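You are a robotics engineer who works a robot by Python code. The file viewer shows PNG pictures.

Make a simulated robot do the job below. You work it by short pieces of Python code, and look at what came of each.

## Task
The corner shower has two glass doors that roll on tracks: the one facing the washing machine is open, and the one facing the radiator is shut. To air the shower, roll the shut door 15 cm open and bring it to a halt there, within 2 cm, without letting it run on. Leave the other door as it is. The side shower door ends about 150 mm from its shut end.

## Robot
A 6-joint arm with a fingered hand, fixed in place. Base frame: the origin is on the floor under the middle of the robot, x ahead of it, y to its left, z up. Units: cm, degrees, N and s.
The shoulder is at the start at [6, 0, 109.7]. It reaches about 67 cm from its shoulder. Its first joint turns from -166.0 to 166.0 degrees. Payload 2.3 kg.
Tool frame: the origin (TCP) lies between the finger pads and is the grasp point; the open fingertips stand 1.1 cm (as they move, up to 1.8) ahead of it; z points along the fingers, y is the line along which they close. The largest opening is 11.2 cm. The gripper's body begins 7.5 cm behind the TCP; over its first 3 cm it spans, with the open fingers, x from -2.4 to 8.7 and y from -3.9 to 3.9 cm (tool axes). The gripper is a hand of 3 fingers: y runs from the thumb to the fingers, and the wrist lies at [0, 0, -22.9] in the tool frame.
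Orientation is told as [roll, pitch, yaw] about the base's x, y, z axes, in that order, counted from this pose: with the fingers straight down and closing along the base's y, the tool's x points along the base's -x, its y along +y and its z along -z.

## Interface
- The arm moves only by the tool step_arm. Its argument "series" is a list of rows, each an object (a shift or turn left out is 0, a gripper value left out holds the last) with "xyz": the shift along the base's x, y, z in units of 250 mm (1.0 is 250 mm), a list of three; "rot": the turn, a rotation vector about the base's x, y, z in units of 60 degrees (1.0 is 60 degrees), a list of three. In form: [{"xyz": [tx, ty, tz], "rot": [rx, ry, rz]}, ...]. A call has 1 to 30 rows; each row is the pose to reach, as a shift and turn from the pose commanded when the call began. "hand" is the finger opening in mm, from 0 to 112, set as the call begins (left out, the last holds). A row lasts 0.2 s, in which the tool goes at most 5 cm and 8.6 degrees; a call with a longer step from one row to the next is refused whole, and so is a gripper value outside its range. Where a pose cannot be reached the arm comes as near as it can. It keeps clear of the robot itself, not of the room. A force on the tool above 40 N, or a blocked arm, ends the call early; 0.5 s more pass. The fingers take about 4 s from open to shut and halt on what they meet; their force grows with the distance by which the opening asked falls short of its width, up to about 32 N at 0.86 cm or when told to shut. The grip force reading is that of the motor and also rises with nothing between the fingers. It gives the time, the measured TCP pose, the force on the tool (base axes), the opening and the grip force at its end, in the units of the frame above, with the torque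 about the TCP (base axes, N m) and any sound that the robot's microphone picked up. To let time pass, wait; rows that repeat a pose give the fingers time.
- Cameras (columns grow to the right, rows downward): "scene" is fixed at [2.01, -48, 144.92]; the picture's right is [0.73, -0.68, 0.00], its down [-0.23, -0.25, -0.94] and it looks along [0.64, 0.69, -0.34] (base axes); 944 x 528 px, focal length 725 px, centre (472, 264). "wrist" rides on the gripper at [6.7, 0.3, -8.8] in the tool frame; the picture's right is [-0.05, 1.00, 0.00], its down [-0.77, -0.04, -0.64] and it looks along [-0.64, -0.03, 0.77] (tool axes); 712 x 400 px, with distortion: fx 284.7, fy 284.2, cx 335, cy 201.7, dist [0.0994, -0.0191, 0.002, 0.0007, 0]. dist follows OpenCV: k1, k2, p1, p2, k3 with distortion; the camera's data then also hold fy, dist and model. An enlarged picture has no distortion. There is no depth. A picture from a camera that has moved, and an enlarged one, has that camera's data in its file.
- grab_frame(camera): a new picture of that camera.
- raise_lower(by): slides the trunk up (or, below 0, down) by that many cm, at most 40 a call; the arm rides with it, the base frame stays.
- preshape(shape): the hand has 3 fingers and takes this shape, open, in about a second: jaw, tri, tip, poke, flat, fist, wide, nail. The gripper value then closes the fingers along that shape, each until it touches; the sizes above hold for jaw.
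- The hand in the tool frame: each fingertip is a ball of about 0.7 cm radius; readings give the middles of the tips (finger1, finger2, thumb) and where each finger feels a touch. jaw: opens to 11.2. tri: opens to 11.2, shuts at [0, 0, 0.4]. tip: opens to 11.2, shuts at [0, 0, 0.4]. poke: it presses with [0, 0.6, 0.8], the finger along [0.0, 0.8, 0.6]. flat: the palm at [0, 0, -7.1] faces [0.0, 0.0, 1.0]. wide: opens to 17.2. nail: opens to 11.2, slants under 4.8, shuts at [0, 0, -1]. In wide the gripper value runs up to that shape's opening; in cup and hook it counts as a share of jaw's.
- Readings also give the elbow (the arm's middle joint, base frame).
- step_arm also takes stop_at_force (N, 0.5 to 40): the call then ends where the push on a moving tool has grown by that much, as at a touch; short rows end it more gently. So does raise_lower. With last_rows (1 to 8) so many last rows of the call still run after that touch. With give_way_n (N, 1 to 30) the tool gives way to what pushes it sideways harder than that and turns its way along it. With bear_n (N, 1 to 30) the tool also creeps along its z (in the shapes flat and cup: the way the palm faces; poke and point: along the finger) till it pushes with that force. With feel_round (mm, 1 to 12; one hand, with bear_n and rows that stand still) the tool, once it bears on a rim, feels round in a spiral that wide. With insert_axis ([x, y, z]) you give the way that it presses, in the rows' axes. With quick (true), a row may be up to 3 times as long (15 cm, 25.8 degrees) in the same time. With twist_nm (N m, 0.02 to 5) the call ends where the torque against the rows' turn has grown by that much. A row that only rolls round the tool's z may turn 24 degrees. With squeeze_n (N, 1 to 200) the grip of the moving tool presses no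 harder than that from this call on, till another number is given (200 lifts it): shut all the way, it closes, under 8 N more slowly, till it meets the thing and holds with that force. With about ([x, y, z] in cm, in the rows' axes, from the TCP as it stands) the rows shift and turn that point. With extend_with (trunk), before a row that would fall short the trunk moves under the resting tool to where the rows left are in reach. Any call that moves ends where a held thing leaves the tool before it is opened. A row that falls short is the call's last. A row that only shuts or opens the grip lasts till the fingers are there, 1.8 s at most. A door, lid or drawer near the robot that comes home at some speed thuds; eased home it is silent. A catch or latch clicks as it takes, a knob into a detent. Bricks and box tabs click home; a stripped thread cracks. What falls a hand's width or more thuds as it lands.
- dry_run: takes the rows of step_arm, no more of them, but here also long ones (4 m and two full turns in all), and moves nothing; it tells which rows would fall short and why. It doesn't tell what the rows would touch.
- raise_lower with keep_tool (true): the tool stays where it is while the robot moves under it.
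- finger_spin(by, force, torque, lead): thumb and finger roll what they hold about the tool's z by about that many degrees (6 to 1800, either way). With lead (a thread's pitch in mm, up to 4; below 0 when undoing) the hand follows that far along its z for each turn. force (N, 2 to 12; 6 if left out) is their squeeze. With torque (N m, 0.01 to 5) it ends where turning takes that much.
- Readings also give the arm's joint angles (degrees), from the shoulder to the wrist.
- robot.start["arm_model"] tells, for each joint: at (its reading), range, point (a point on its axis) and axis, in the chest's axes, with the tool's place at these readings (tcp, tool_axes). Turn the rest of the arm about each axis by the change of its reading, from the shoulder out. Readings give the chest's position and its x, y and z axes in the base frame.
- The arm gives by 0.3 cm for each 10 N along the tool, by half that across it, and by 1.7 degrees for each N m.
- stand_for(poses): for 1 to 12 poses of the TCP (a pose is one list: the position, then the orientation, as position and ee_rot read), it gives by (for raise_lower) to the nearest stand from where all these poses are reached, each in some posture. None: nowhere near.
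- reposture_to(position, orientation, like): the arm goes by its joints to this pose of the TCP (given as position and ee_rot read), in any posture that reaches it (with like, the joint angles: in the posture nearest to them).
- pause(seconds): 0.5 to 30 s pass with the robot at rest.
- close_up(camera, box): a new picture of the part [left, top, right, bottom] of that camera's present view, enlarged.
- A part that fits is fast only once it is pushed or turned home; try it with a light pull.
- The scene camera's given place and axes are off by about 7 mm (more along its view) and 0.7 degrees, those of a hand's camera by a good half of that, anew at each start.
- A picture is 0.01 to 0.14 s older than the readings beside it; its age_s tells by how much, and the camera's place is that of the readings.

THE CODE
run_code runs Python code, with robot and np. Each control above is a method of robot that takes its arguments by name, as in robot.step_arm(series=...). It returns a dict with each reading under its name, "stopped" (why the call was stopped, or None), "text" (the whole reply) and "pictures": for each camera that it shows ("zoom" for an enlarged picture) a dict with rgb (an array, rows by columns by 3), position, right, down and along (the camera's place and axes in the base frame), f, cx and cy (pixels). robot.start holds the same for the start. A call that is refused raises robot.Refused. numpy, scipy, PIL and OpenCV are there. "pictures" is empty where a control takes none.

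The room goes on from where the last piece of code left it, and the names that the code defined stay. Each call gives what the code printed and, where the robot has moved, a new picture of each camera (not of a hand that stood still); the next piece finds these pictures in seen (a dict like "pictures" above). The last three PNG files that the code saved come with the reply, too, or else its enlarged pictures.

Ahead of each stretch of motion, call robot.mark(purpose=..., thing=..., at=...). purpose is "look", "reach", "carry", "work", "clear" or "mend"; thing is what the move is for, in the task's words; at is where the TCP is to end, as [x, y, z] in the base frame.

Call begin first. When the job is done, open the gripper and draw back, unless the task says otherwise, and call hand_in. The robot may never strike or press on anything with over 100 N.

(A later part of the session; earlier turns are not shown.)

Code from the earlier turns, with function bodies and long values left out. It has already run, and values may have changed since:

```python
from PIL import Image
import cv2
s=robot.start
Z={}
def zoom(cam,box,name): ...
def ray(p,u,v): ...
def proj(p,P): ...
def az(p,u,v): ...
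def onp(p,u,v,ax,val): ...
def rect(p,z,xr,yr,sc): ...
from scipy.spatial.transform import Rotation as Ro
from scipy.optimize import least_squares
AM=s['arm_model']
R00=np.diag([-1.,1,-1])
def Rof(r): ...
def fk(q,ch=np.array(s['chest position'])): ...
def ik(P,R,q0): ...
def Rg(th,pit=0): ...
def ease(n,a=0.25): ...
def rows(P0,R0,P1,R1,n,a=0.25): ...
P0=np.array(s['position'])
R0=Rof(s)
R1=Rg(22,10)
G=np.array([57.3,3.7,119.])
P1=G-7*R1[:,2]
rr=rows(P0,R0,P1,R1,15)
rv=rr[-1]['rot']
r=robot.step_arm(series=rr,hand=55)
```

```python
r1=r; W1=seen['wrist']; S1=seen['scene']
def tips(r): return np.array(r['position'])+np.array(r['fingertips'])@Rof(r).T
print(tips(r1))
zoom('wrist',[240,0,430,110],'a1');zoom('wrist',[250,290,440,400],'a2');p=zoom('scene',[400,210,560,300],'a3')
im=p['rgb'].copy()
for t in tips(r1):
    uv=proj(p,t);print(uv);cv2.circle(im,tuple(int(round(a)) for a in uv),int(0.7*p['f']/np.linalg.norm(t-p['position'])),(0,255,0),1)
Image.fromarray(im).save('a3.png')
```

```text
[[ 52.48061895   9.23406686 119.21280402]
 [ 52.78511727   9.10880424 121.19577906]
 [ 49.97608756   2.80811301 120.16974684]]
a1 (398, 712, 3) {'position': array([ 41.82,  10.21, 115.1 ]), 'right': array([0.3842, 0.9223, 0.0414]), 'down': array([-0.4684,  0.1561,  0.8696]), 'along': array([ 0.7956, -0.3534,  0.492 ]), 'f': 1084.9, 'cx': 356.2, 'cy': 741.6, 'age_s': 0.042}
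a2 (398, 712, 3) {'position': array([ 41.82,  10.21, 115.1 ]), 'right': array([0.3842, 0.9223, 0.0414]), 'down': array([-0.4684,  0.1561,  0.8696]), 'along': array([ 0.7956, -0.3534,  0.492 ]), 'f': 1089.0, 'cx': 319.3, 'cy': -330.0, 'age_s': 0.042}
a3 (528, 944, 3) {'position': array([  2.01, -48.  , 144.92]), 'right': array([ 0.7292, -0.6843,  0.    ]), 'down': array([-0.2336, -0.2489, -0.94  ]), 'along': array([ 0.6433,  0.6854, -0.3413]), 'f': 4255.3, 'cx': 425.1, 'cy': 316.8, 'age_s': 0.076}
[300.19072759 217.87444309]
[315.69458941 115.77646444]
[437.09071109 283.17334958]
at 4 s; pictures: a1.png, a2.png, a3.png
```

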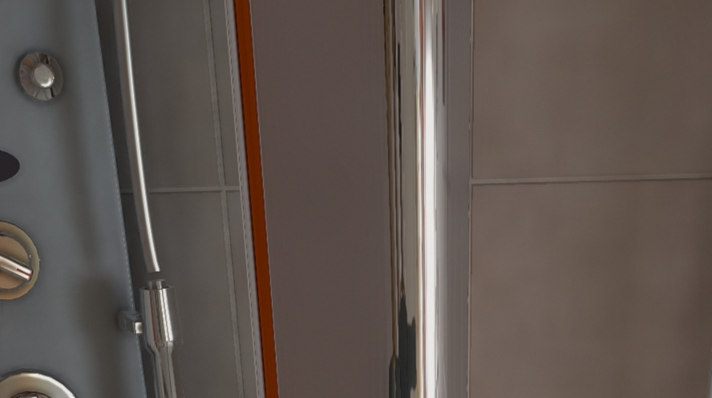

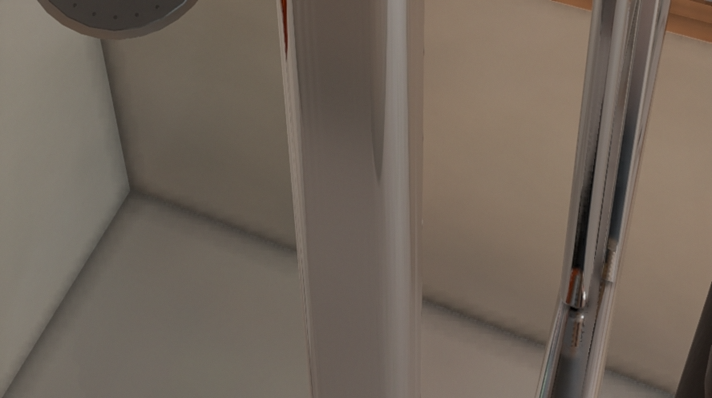

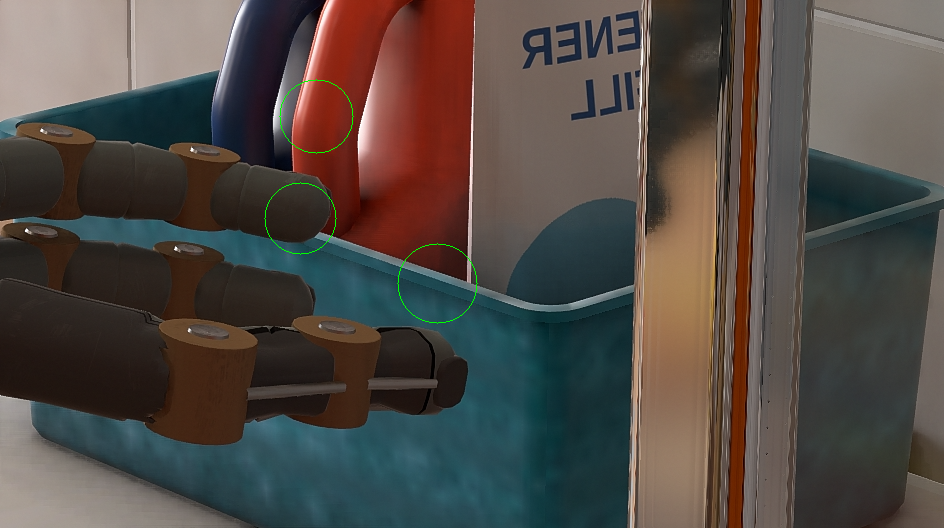

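```python
for n,pts in {'a1':[(226,10),(250,10),(385,10),(445,10),(473,10),(256,390),(279,390),(389,390),(470,390)],'a2':[(277,10),(423,10),(311,390),(421,390)]}.items():
    print(n,[round(float(az(Z[n],*q)),2) for q in pts])
sc=[az(Z['a3'],u+15,v-90) for u,v in [(633,330),(803,330),(715,330),(757,330)]];print(sc)
obs=[((22.76,-6.09),12.75,17.5),((41.82,10.21),az(Z['a1'],241,200),az(Z['a1'],471,200)),((2.01,-48),sc[1],sc[0])]
def res(x,rad):
    cx,cy,hx,hy=x;o=[]
    for c,a0,a1 in obs:
        for a,sg in((a0,-1),(a1,1)):
            n=np.array([-np.sin(np.radians(a)),np.cos(np.radians(a))])
            o.append(n@(np.array([cx,cy])-c)+sg*((hx-rad)*abs(n[0])+(hy-rad)*abs(n[1])+rad))
    return o
for rad in (0,0.3,0.5,0.7):
    o=least_squares(res,[58,3.5,1.2,1.3],args=(rad,));print(rad,o.x.round(2),np.round(o.fun,2))
```

```text
a1 [-28.12, -27.08, -21.16, -18.53, -17.31, -28.21, -27.04, -21.41, -17.28]
a2 [-28.22, -17.54, -28.04, -17.45]
[np.float64(43.646057051108784), np.float64(41.241284902744894), np.float64(42.484185282472325), np.float64(41.890400494026)]
0 [58.17  3.41  0.9   1.37] [-0.08 -0.    0.09 -0.04  0.01  0.06]
0.3 [58.17  3.41  1.06  1.4 ] [-0.09 -0.    0.09 -0.04  0.01  0.06]
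0.5 [58.16  3.41  1.16  1.42] [-0.09 -0.01  0.09 -0.05  0.01  0.07]
0.7 [58.16  3.41  1.26  1.45] [-0.1  -0.01  0.1  -0.05  0.01  0.07]
at 4 s; pictures: none, as the robot has not moved
```

```python
G=np.array([57.3,3.62,119.])
robot.mark(purpose='reach',thing='shut shower door',at=G.tolist())
Pc=np.array(r1['position'])
r=robot.step_arm(series=rows(Pc,R1,G,R1,10,0.2),hand=46,stop_at_force=4); print(r['text']); r2=r
print(tips(r2))
zoom('wrist',[200,110,470,270],'b1');zoom('scene',[440,220,600,310],'b2');
```

```text
time_s: 7.5
position: [57.31, 3.61, 118.78]
ee_rot: [-1.6, -80.0, -20.5]
wrist_force: [0.1, 0.0, 1.0]
moment: [0.04, -0.02, -0.01]
grip_width: 4.65
grip_force: 0.1
shape: jaw
fingertips: [[0.99, 2.9, 0.51], [-0.9, 2.89, 0.35], [0.02, -3.07, 0.31]]
joint angles: [-21.3, 24.9, 0.0, 90.4, -115.7, 51.1, 12.5]
elbow: [17.59, 4.62, 129.11]
joints allow a turn about the tool's z of: [160.0, -180.0]
trunk travel left (down, up): [-45.2, 13.8]
chest position: [0.01, 0.22, 109.67]
chest axes: [[1.0, 0.0, 0.0003], [0.0, 1.0, -0.0014], [-0.0003, 0.0014, 1.0]]
[[ 58.70414826   6.16840658 117.70245351]
 [ 58.86183252   6.10354842 119.59156153]
 [ 56.43577253   0.65133647 118.72137892]]
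b1 (398, 712, 3) {'position': array([ 48.33,   7.56, 113.86]), 'right': array([0.3832, 0.9226, 0.0422]), 'down': array([-0.4683,  0.1546,  0.87  ]), 'along': array([ 0.7962, -0.3531,  0.4913]), 'f': 711.8, 'cx': 356.2, 'cy': 227.8, 'age_s': 0.02}
b2 (528, 944, 3) {'position': array([  2.01, -48.  , 144.92]), 'right': array([ 0.7292, -0.6843,  0.    ]), 'down': array([-0.2336, -0.2489, -0.94  ]), 'along': array([ 0.6433,  0.6854, -0.3413]), 'f': 4255.3, 'cx': 190.4, 'cy': 258.1, 'age_s': 0.088}
at 7 s; pictures: scene, wrist, b1.png, b2.png
```

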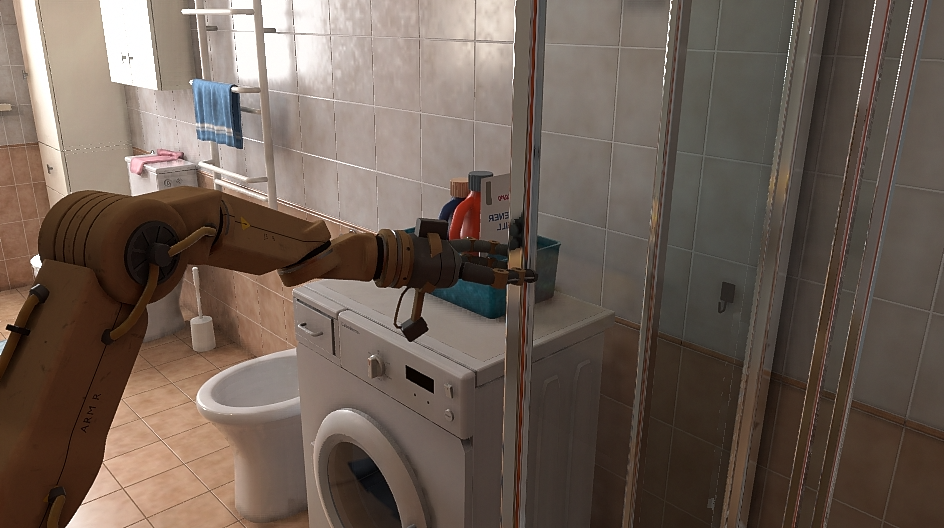

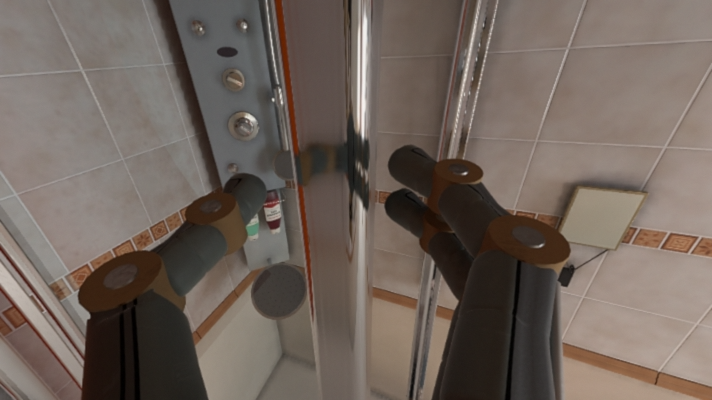

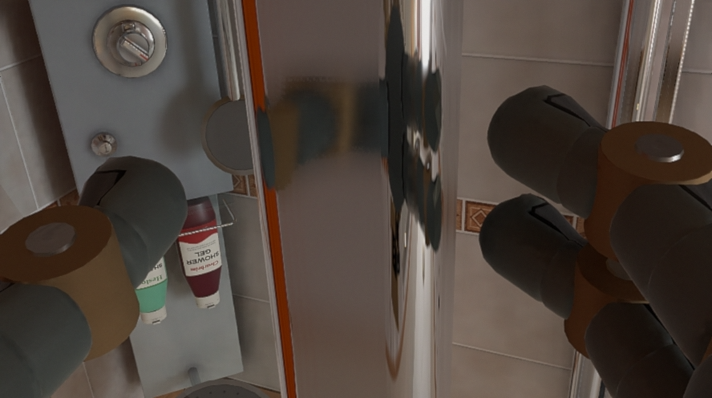

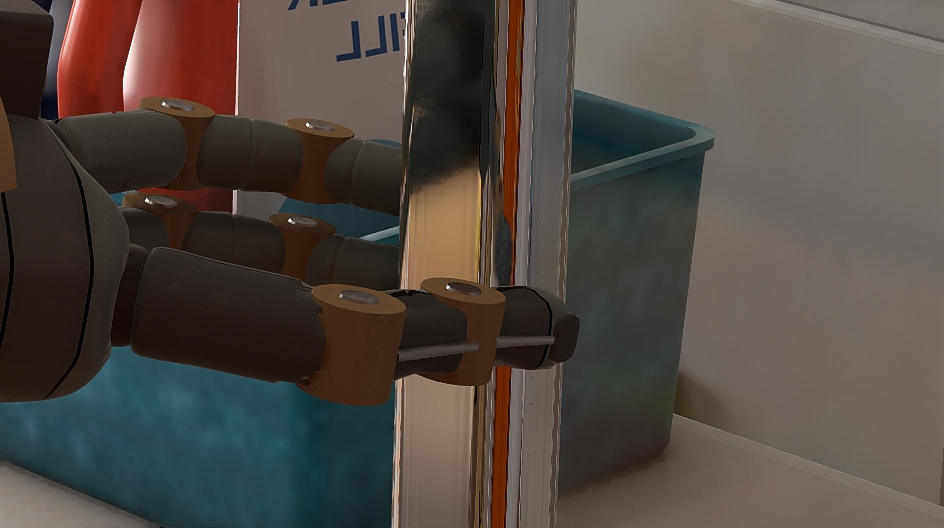

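```python
W2=seen['wrist']
print([az(Z['b1'],*q) for q in [(234,10),(465,10),(259,200),(456,200),(282,390),(450,390)]])
print([proj(Z['b1'],t).round(0) for t in tips(r2)])
obs.append(((48.33,7.56),az(Z['b1'],259,200),az(Z['b1'],457,200)))
for rad in (0.3,0.5,0.7):
    o=least_squares(res,[58,3.5,1.2,1.3],args=(rad,));print(rad,o.x.round(2),np.round(o.fun,2))
```

```text
[np.float64(-32.60170452133943), np.float64(-14.568141155900673), np.float64(-32.47717118023927), np.float64(-14.824008070066258), np.float64(-32.515168846485196), np.float64(-14.85640488824723)]
[array([547., 112.]), array([534., 217.]), array([163., 188.])]
0.3 [58.12  3.38  1.08  1.4 ] [-0.11 -0.01  0.03 -0.08  0.01  0.09  0.08  0.02]
0.5 [58.11  3.38  1.18  1.42] [-0.11 -0.01  0.04 -0.08  0.01  0.1   0.09  0.02]
0.7 [58.11  3.38  1.28  1.45] [-0.12 -0.01  0.04 -0.08  0.01  0.1   0.09  0.02]
at 7 s; pictures: none, as the robot has not moved
```

```python
robot.mark(purpose='reach',thing='shut shower door',at=G.tolist())
r=robot.step_arm(series=[{'xyz':[0,0,0]}],hand=0,squeeze_n=12); print(r['text']); r3=r
print(tips(r3))
zoom('wrist',[200,110,470,270],'c1');zoom('scene',[440,220,600,310],'c2');
```

```text
time_s: 9.1
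position: [57.15, 3.82, 118.96]
ee_rot: [-1.8, -80.0, -20.3]
wrist_force: [-2.3, 3.8, -0.6]
mean force: [-0.62, 1.11, -0.09]
moment: [0.05, 0.04, -0.05]
grip_width: 2.73
grip_force: 5.1
shape: jaw
fingertips: [[1.03, 1.99, 0.32], [-0.94, 2.18, 0.34], [0.03, -1.68, 0.19]]
touch: [[0.95, 1.61, 0.69], [-0.99, 1.69, 0.6], [-0.12, -1.39, 0.75]]
joint angles: [-21.5, 24.8, 0.0, 90.6, -115.7, 51.2, 12.5]
elbow: [17.36, 4.44, 129.32]
joints allow a turn about the tool's z of: [160.0, -180.0]
trunk travel left (down, up): [-45.2, 13.8]
chest position: [-0.21, 0.23, 109.74]
chest axes: [[1.0, 0.0002, 0.0009], [-0.0002, 1.0, -0.0025], [-0.0009, 0.0025, 1.0]]
[[ 58.0219789    5.60746756 117.87925372]
 [ 58.43246174   5.65743819 119.8148174 ]
 [ 56.68714379   2.19447944 118.90664232]]
c1 (398, 712, 3) {'position': array([ 48.15,   7.69, 113.95]), 'right': array([0.3841, 0.9224, 0.0404]), 'down': array([-0.4689,  0.1572,  0.8692]), 'along': array([ 0.7954, -0.3528,  0.4928]), 'f': 711.8, 'cx': 356.2, 'cy': 227.8, 'age_s': 0.041}
c2 (528, 944, 3) {'position': array([  2.01, -48.  , 144.92]), 'right': array([ 0.7292, -0.6843,  0.    ]), 'down': array([-0.2336, -0.2489, -0.94  ]), 'along': array([ 0.6433,  0.6854, -0.3413]), 'f': 4255.3, 'cx': 190.4, 'cy': 258.1, 'age_s': 0.076}
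at 9 s; pictures: scene, wrist, c1.png, c2.png
```

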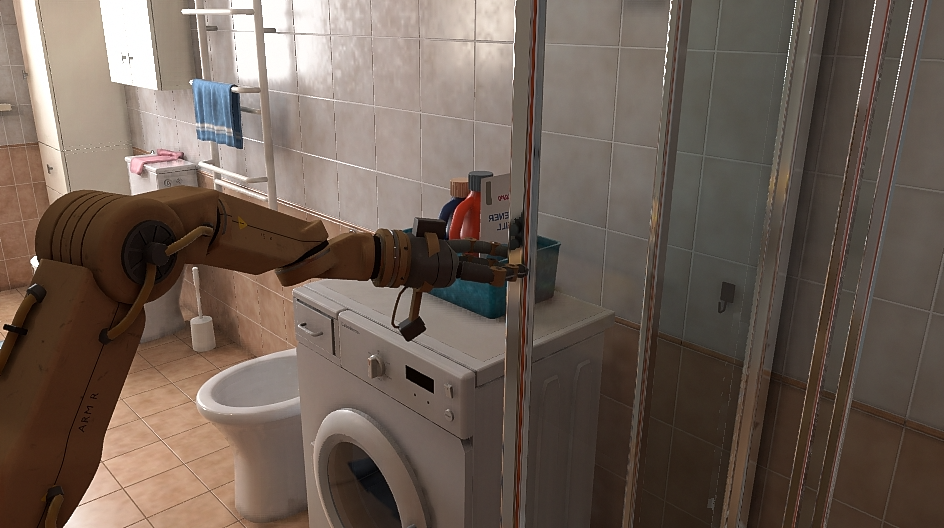

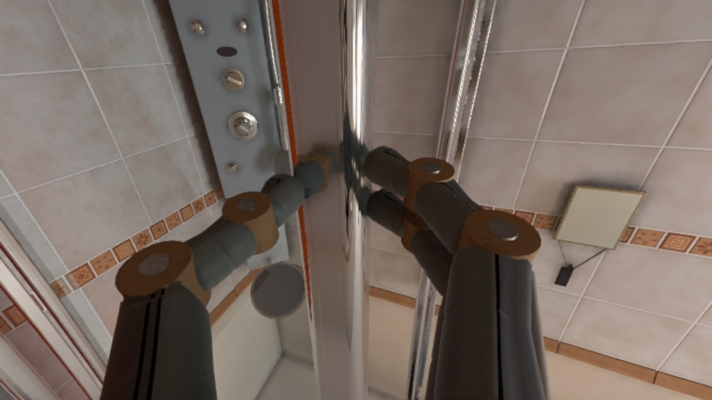

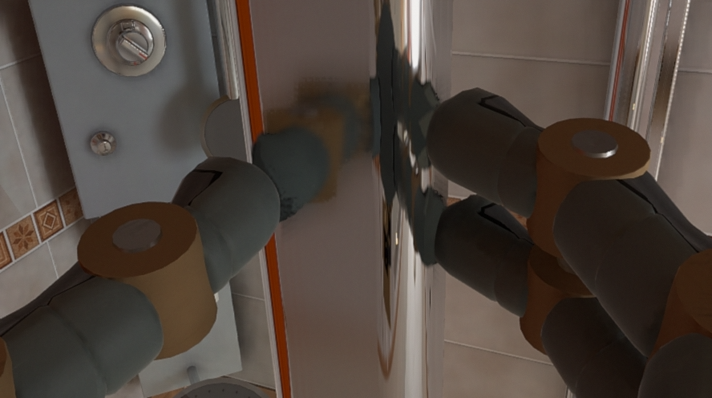

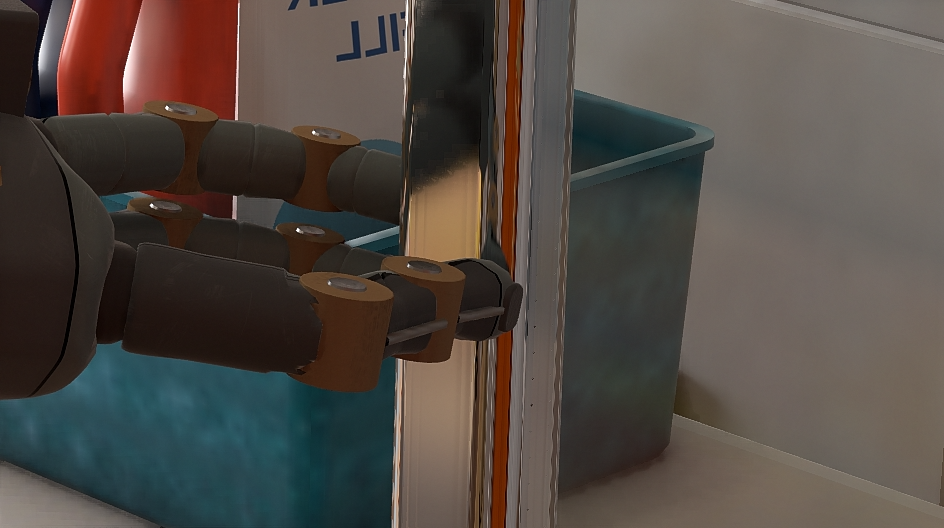

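```python
g=robot.grab_frame(camera='wrist'); print(g['text']); print([k for k in g])
print(np.array(r3['position'])+np.array(r3['touch'])@Rof(r3).T)
zoom('wrist',[250,140,410,230],'c3');zoom('scene',[480,245,570,295],'c4');
```

```text
taken
['stopped', 'text', 'taken', 'pictures']
[[ 58.22975897   5.11325042 117.8958929 ]
 [ 58.49366892   5.1038972  119.82160421]
 [ 57.33142917   2.24644861 118.95558671]]
c3 (398, 712, 3) {'position': array([ 48.15,   7.69, 113.95]), 'right': array([0.3841, 0.9224, 0.0404]), 'down': array([-0.4689,  0.1572,  0.8692]), 'along': array([ 0.7954, -0.3528,  0.4928]), 'f': 1258.6, 'cx': 377.6, 'cy': 272.4, 'age_s': 0.041}
c4 (528, 944, 3) {'position': array([  2.01, -48.  , 144.92]), 'right': array([ 0.7292, -0.6843,  0.    ]), 'down': array([-0.2336, -0.2489, -0.94  ]), 'along': array([ 0.6433,  0.6854, -0.3413]), 'f': 7607.9, 'cx': -83.9, 'cy': 201.1, 'age_s': 0.076}
at 9 s; pictures: c3.png, c4.png
```

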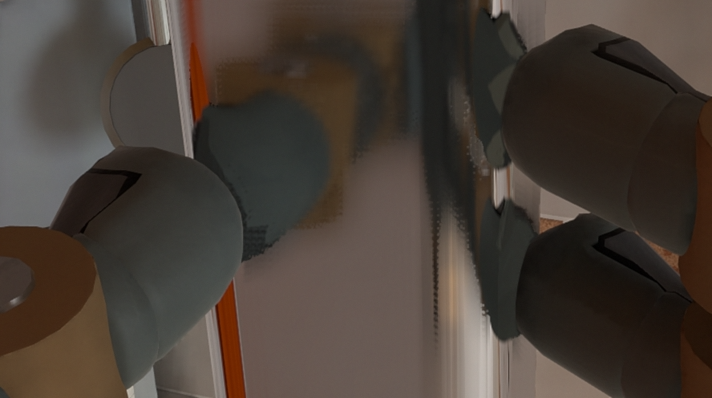

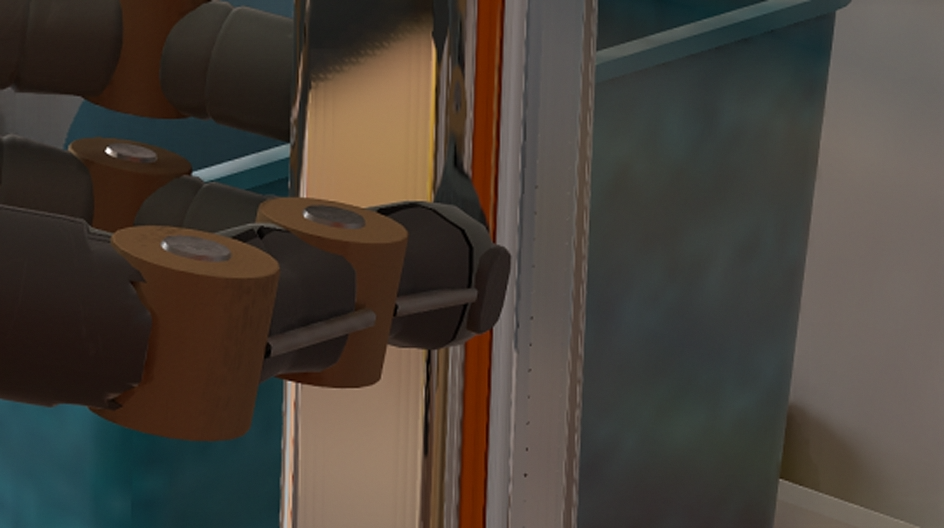

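```python
D=15.3; u=ease(30,0.2)
rr=[{'xyz':[0.42*float(np.clip((D*a-0.3)/1.5,0,1))/25,-D*a/25,0]} for a in u]
E=G+[0.42,-D,0]
robot.mark(purpose='work',thing='shut shower door',at=E.tolist())
r=robot.step_arm(series=rr,hand=31,stop_at_force=22); print(r['text']); r4=r
print(tips(r4))
if r4.get('touch'): print([ (np.array(r4['position'])+Rof(r4)@np.array(t)).round(2) if t else None for t in r4['touch']])
zoom('wrist',[200,110,470,270],'d1');zoom('scene',[560,250,720,340],'d2');
```

```text
time_s: 16.9
position: [57.57, -11.56, 118.97]
ee_rot: [-2.2, -80.0, -19.5]
wrist_force: [-3.4, 4.8, 0.1]
moment: [-0.04, -0.02, 0.06]
grip_width: 3.09
grip_force: 0.0
shape: jaw
fingertips: [[1.02, 2.23, 0.42], [-0.94, 2.18, 0.34], [-0.02, -2.22, 0.37]]
touch: [[0.93, 1.65, 0.77], [-1.01, 1.85, 0.62], [0.0, -1.68, 0.44]]
joint angles: [6.2, 20.7, 0.0, 97.0, -143.9, 26.5, 45.3]
elbow: [16.89, -1.22, 130.04]
joints allow a turn about the tool's z of: [120.0, -220.0]
trunk travel left (down, up): [-45.2, 13.8]
chest position: [-0.24, 0.22, 109.74]
chest axes: [[1.0, 0.0, 0.0012], [0.0, 1.0, -0.0025], [-0.0012, 0.0025, 1.0]]
[[ 58.61057296  -9.58164126 117.87775249]
 [ 58.83975576  -9.71254459 119.8221906 ]
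 [ 57.09214064 -13.7591971  118.94029215]]
[array([ 58.73, -10.25, 117.91]), array([ 58.99, -10.13, 119.84]), array([ 57.35, -13.28, 118.9 ])]
d1 (398, 712, 3) {'position': array([ 48.45,  -7.6 , 113.86]), 'right': array([0.3787, 0.9247, 0.04  ]), 'down': array([-0.4688,  0.1544,  0.8697]), 'along': array([ 0.7981, -0.3481,  0.4918]), 'f': 711.8, 'cx': 356.2, 'cy': 227.8, 'age_s': 0.04}
d2 (528, 944, 3) {'position': array([  2.01, -48.  , 144.92]), 'right': array([ 0.7292, -0.6843,  0.    ]), 'down': array([-0.2336, -0.2489, -0.94  ]), 'along': array([ 0.6433,  0.6854, -0.3413]), 'f': 4255.3, 'cx': -513.6, 'cy': 82.1, 'age_s': 0.075}
at 17 s; pictures: scene, wrist, d1.png, d2.png
```

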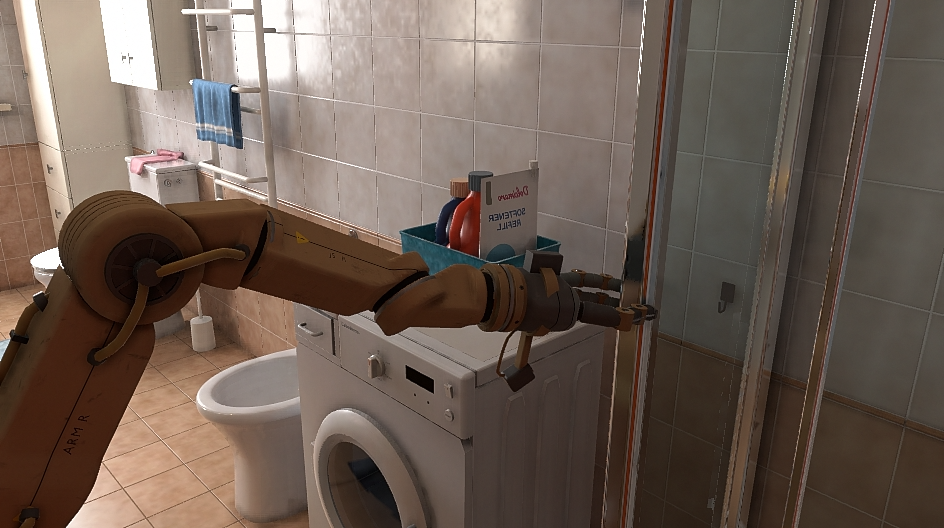

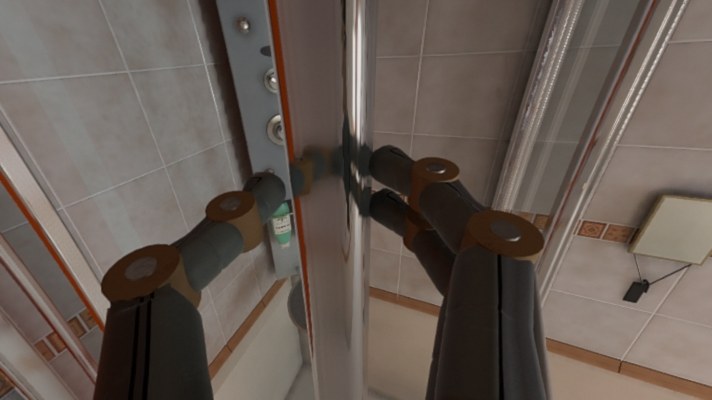

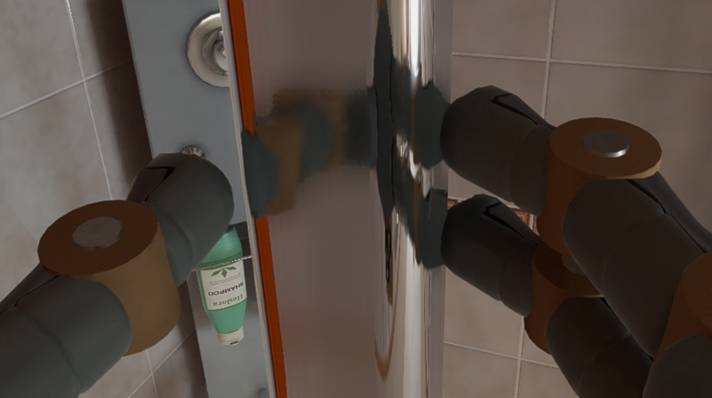

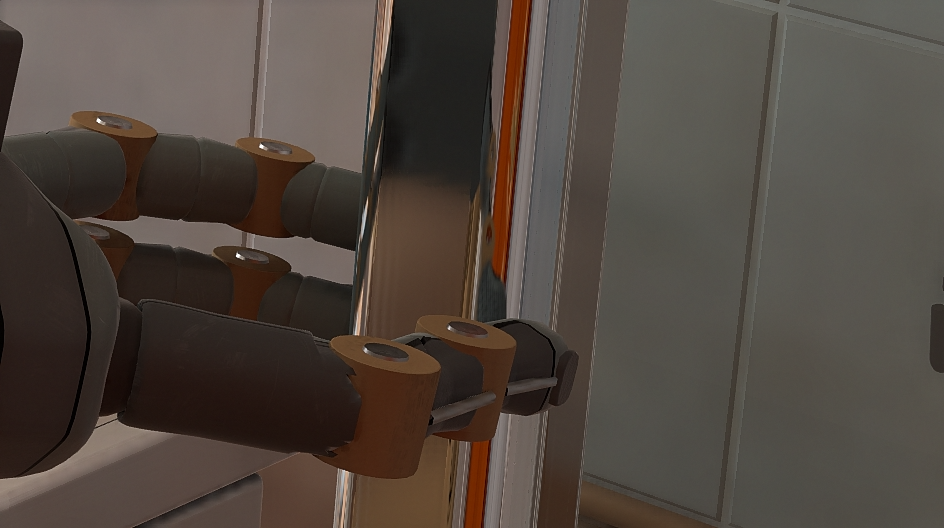

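```python
def ycen(c,a,sg,cx=58.11,hx=1.18,hy=1.42,rad=.5):
    n=np.array([-np.sin(np.radians(a)),np.cos(np.radians(a))])
    return c[1]+(-sg*((hx-rad)*abs(n[0])+(hy-rad)*abs(n[1])+rad)-n[0]*(cx-c[0]))/n[1]
c=(2.01,-48)
print('scene before',ycen(c,az(Z['b2'],400+15,200-90),1),ycen(c,az(Z['b2'],570+15,200-90),-1))
print('scene after',ycen(c,az(Z['d2'],360+15,200-90),1),ycen(c,az(Z['d2'],570+15,200-90),-1))
print('wrist before',ycen(Z['b1']['position'],az(Z['b1'],465,10),1),ycen(Z['b1']['position'],az(Z['b1'],234,10),-1))
print('wrist after',ycen(Z['d1']['position'],az(Z['d1'],454,10),1),ycen(Z['d1']['position'],az(Z['d1'],219,10),-1))
```

```text
scene before 3.2406824493494284 3.3810850380913067
scene after -11.774947632020364 -11.804634157406163
wrist before 3.4049745935185616 3.2534423923714595
wrist after -11.829976666718718 -12.011095316622372
at 17 s; pictures: none, as the robot has not moved
```

```python
B=np.array([-14.,3.5,2.])
rr=[{'xyz':[0,0,0]}]*3+[{'xyz':(B*a/25).tolist()} for a in ease(12,0.35)]
robot.mark(purpose='clear',thing='shut shower door',at=(E+B).tolist())
r=robot.step_arm(series=rr,hand=112); print(r['text']); r5=r
zoom('scene',[560,250,720,340],'e2');
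```

```text
time_s: 22.1
position: [43.66, -8.12, 120.85]
ee_rot: [-0.2, -80.4, -22.1]
wrist_force: [-0.2, -0.2, 0.4]
moment: [0.02, 0.0, -0.03]
grip_width: 11.14
grip_force: 0.0
shape: jaw
fingertips: [[0.98, 6.17, 0.54], [-0.96, 6.34, 0.51], [-0.03, -6.41, 0.32]]
joint angles: [-0.7, -14.7, 0.0, 134.5, -137.0, 34.0, 37.7]
elbow: [2.92, 0.12, 132.67]
joints allow a turn about the tool's z of: [130.0, -210.0]
trunk travel left (down, up): [-45.2, 13.8]
chest position: [-0.16, 0.08, 109.71]
chest axes: [[1.0, 0.0, 0.0009], [0.0, 1.0, -0.0011], [-0.0009, 0.0011, 1.0]]
e2 (528, 944, 3) {'position': array([  2.01, -48.  , 144.92]), 'right': array([ 0.7292, -0.6843,  0.    ]), 'down': array([-0.2336, -0.2489, -0.94  ]), 'along': array([ 0.6433,  0.6854, -0.3413]), 'f': 4255.3, 'cx': -513.6, 'cy': 82.1, 'age_s': 0.078}
at 22 s; pictures: scene, wrist, e2.png
```

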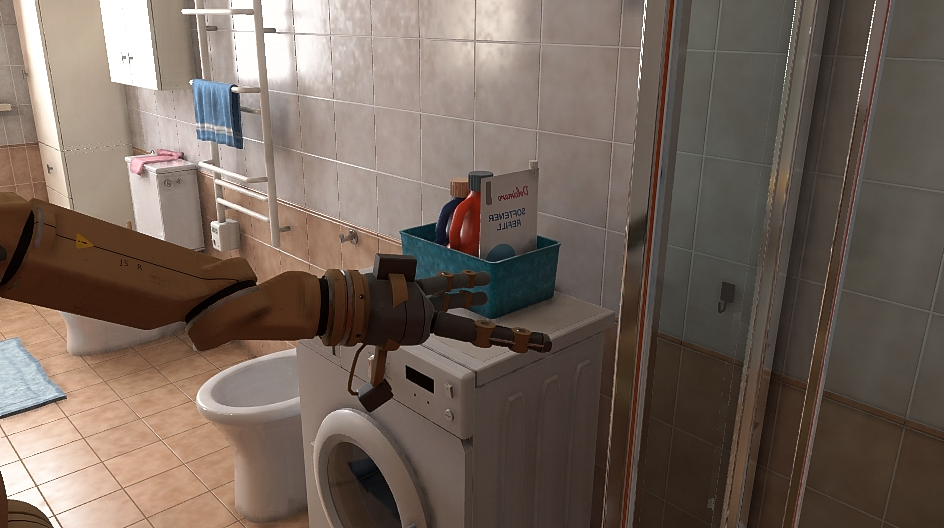

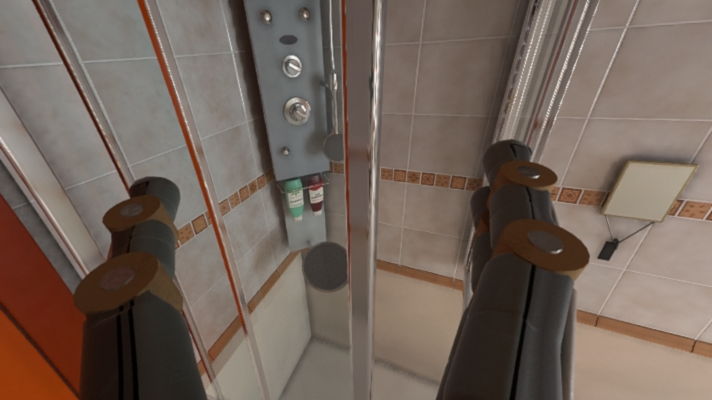

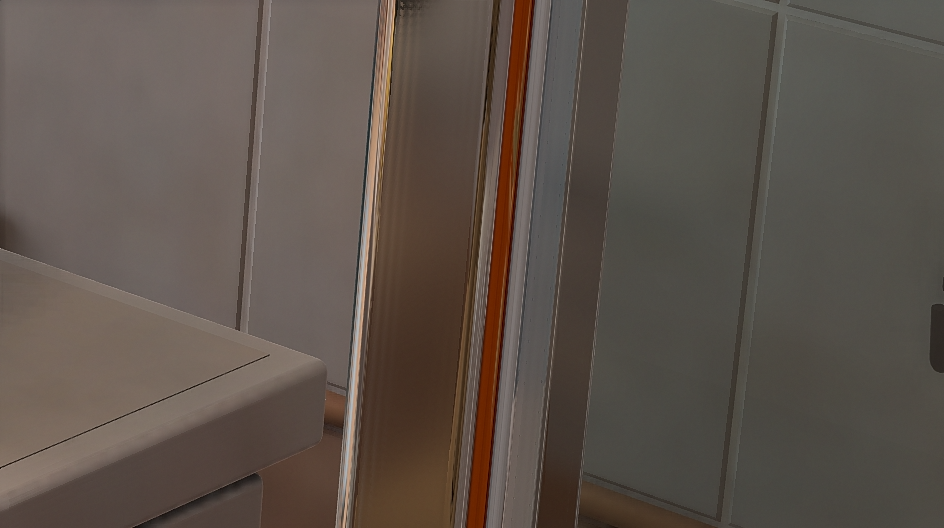

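Request:
hand_in()

```text
Handed in.
```

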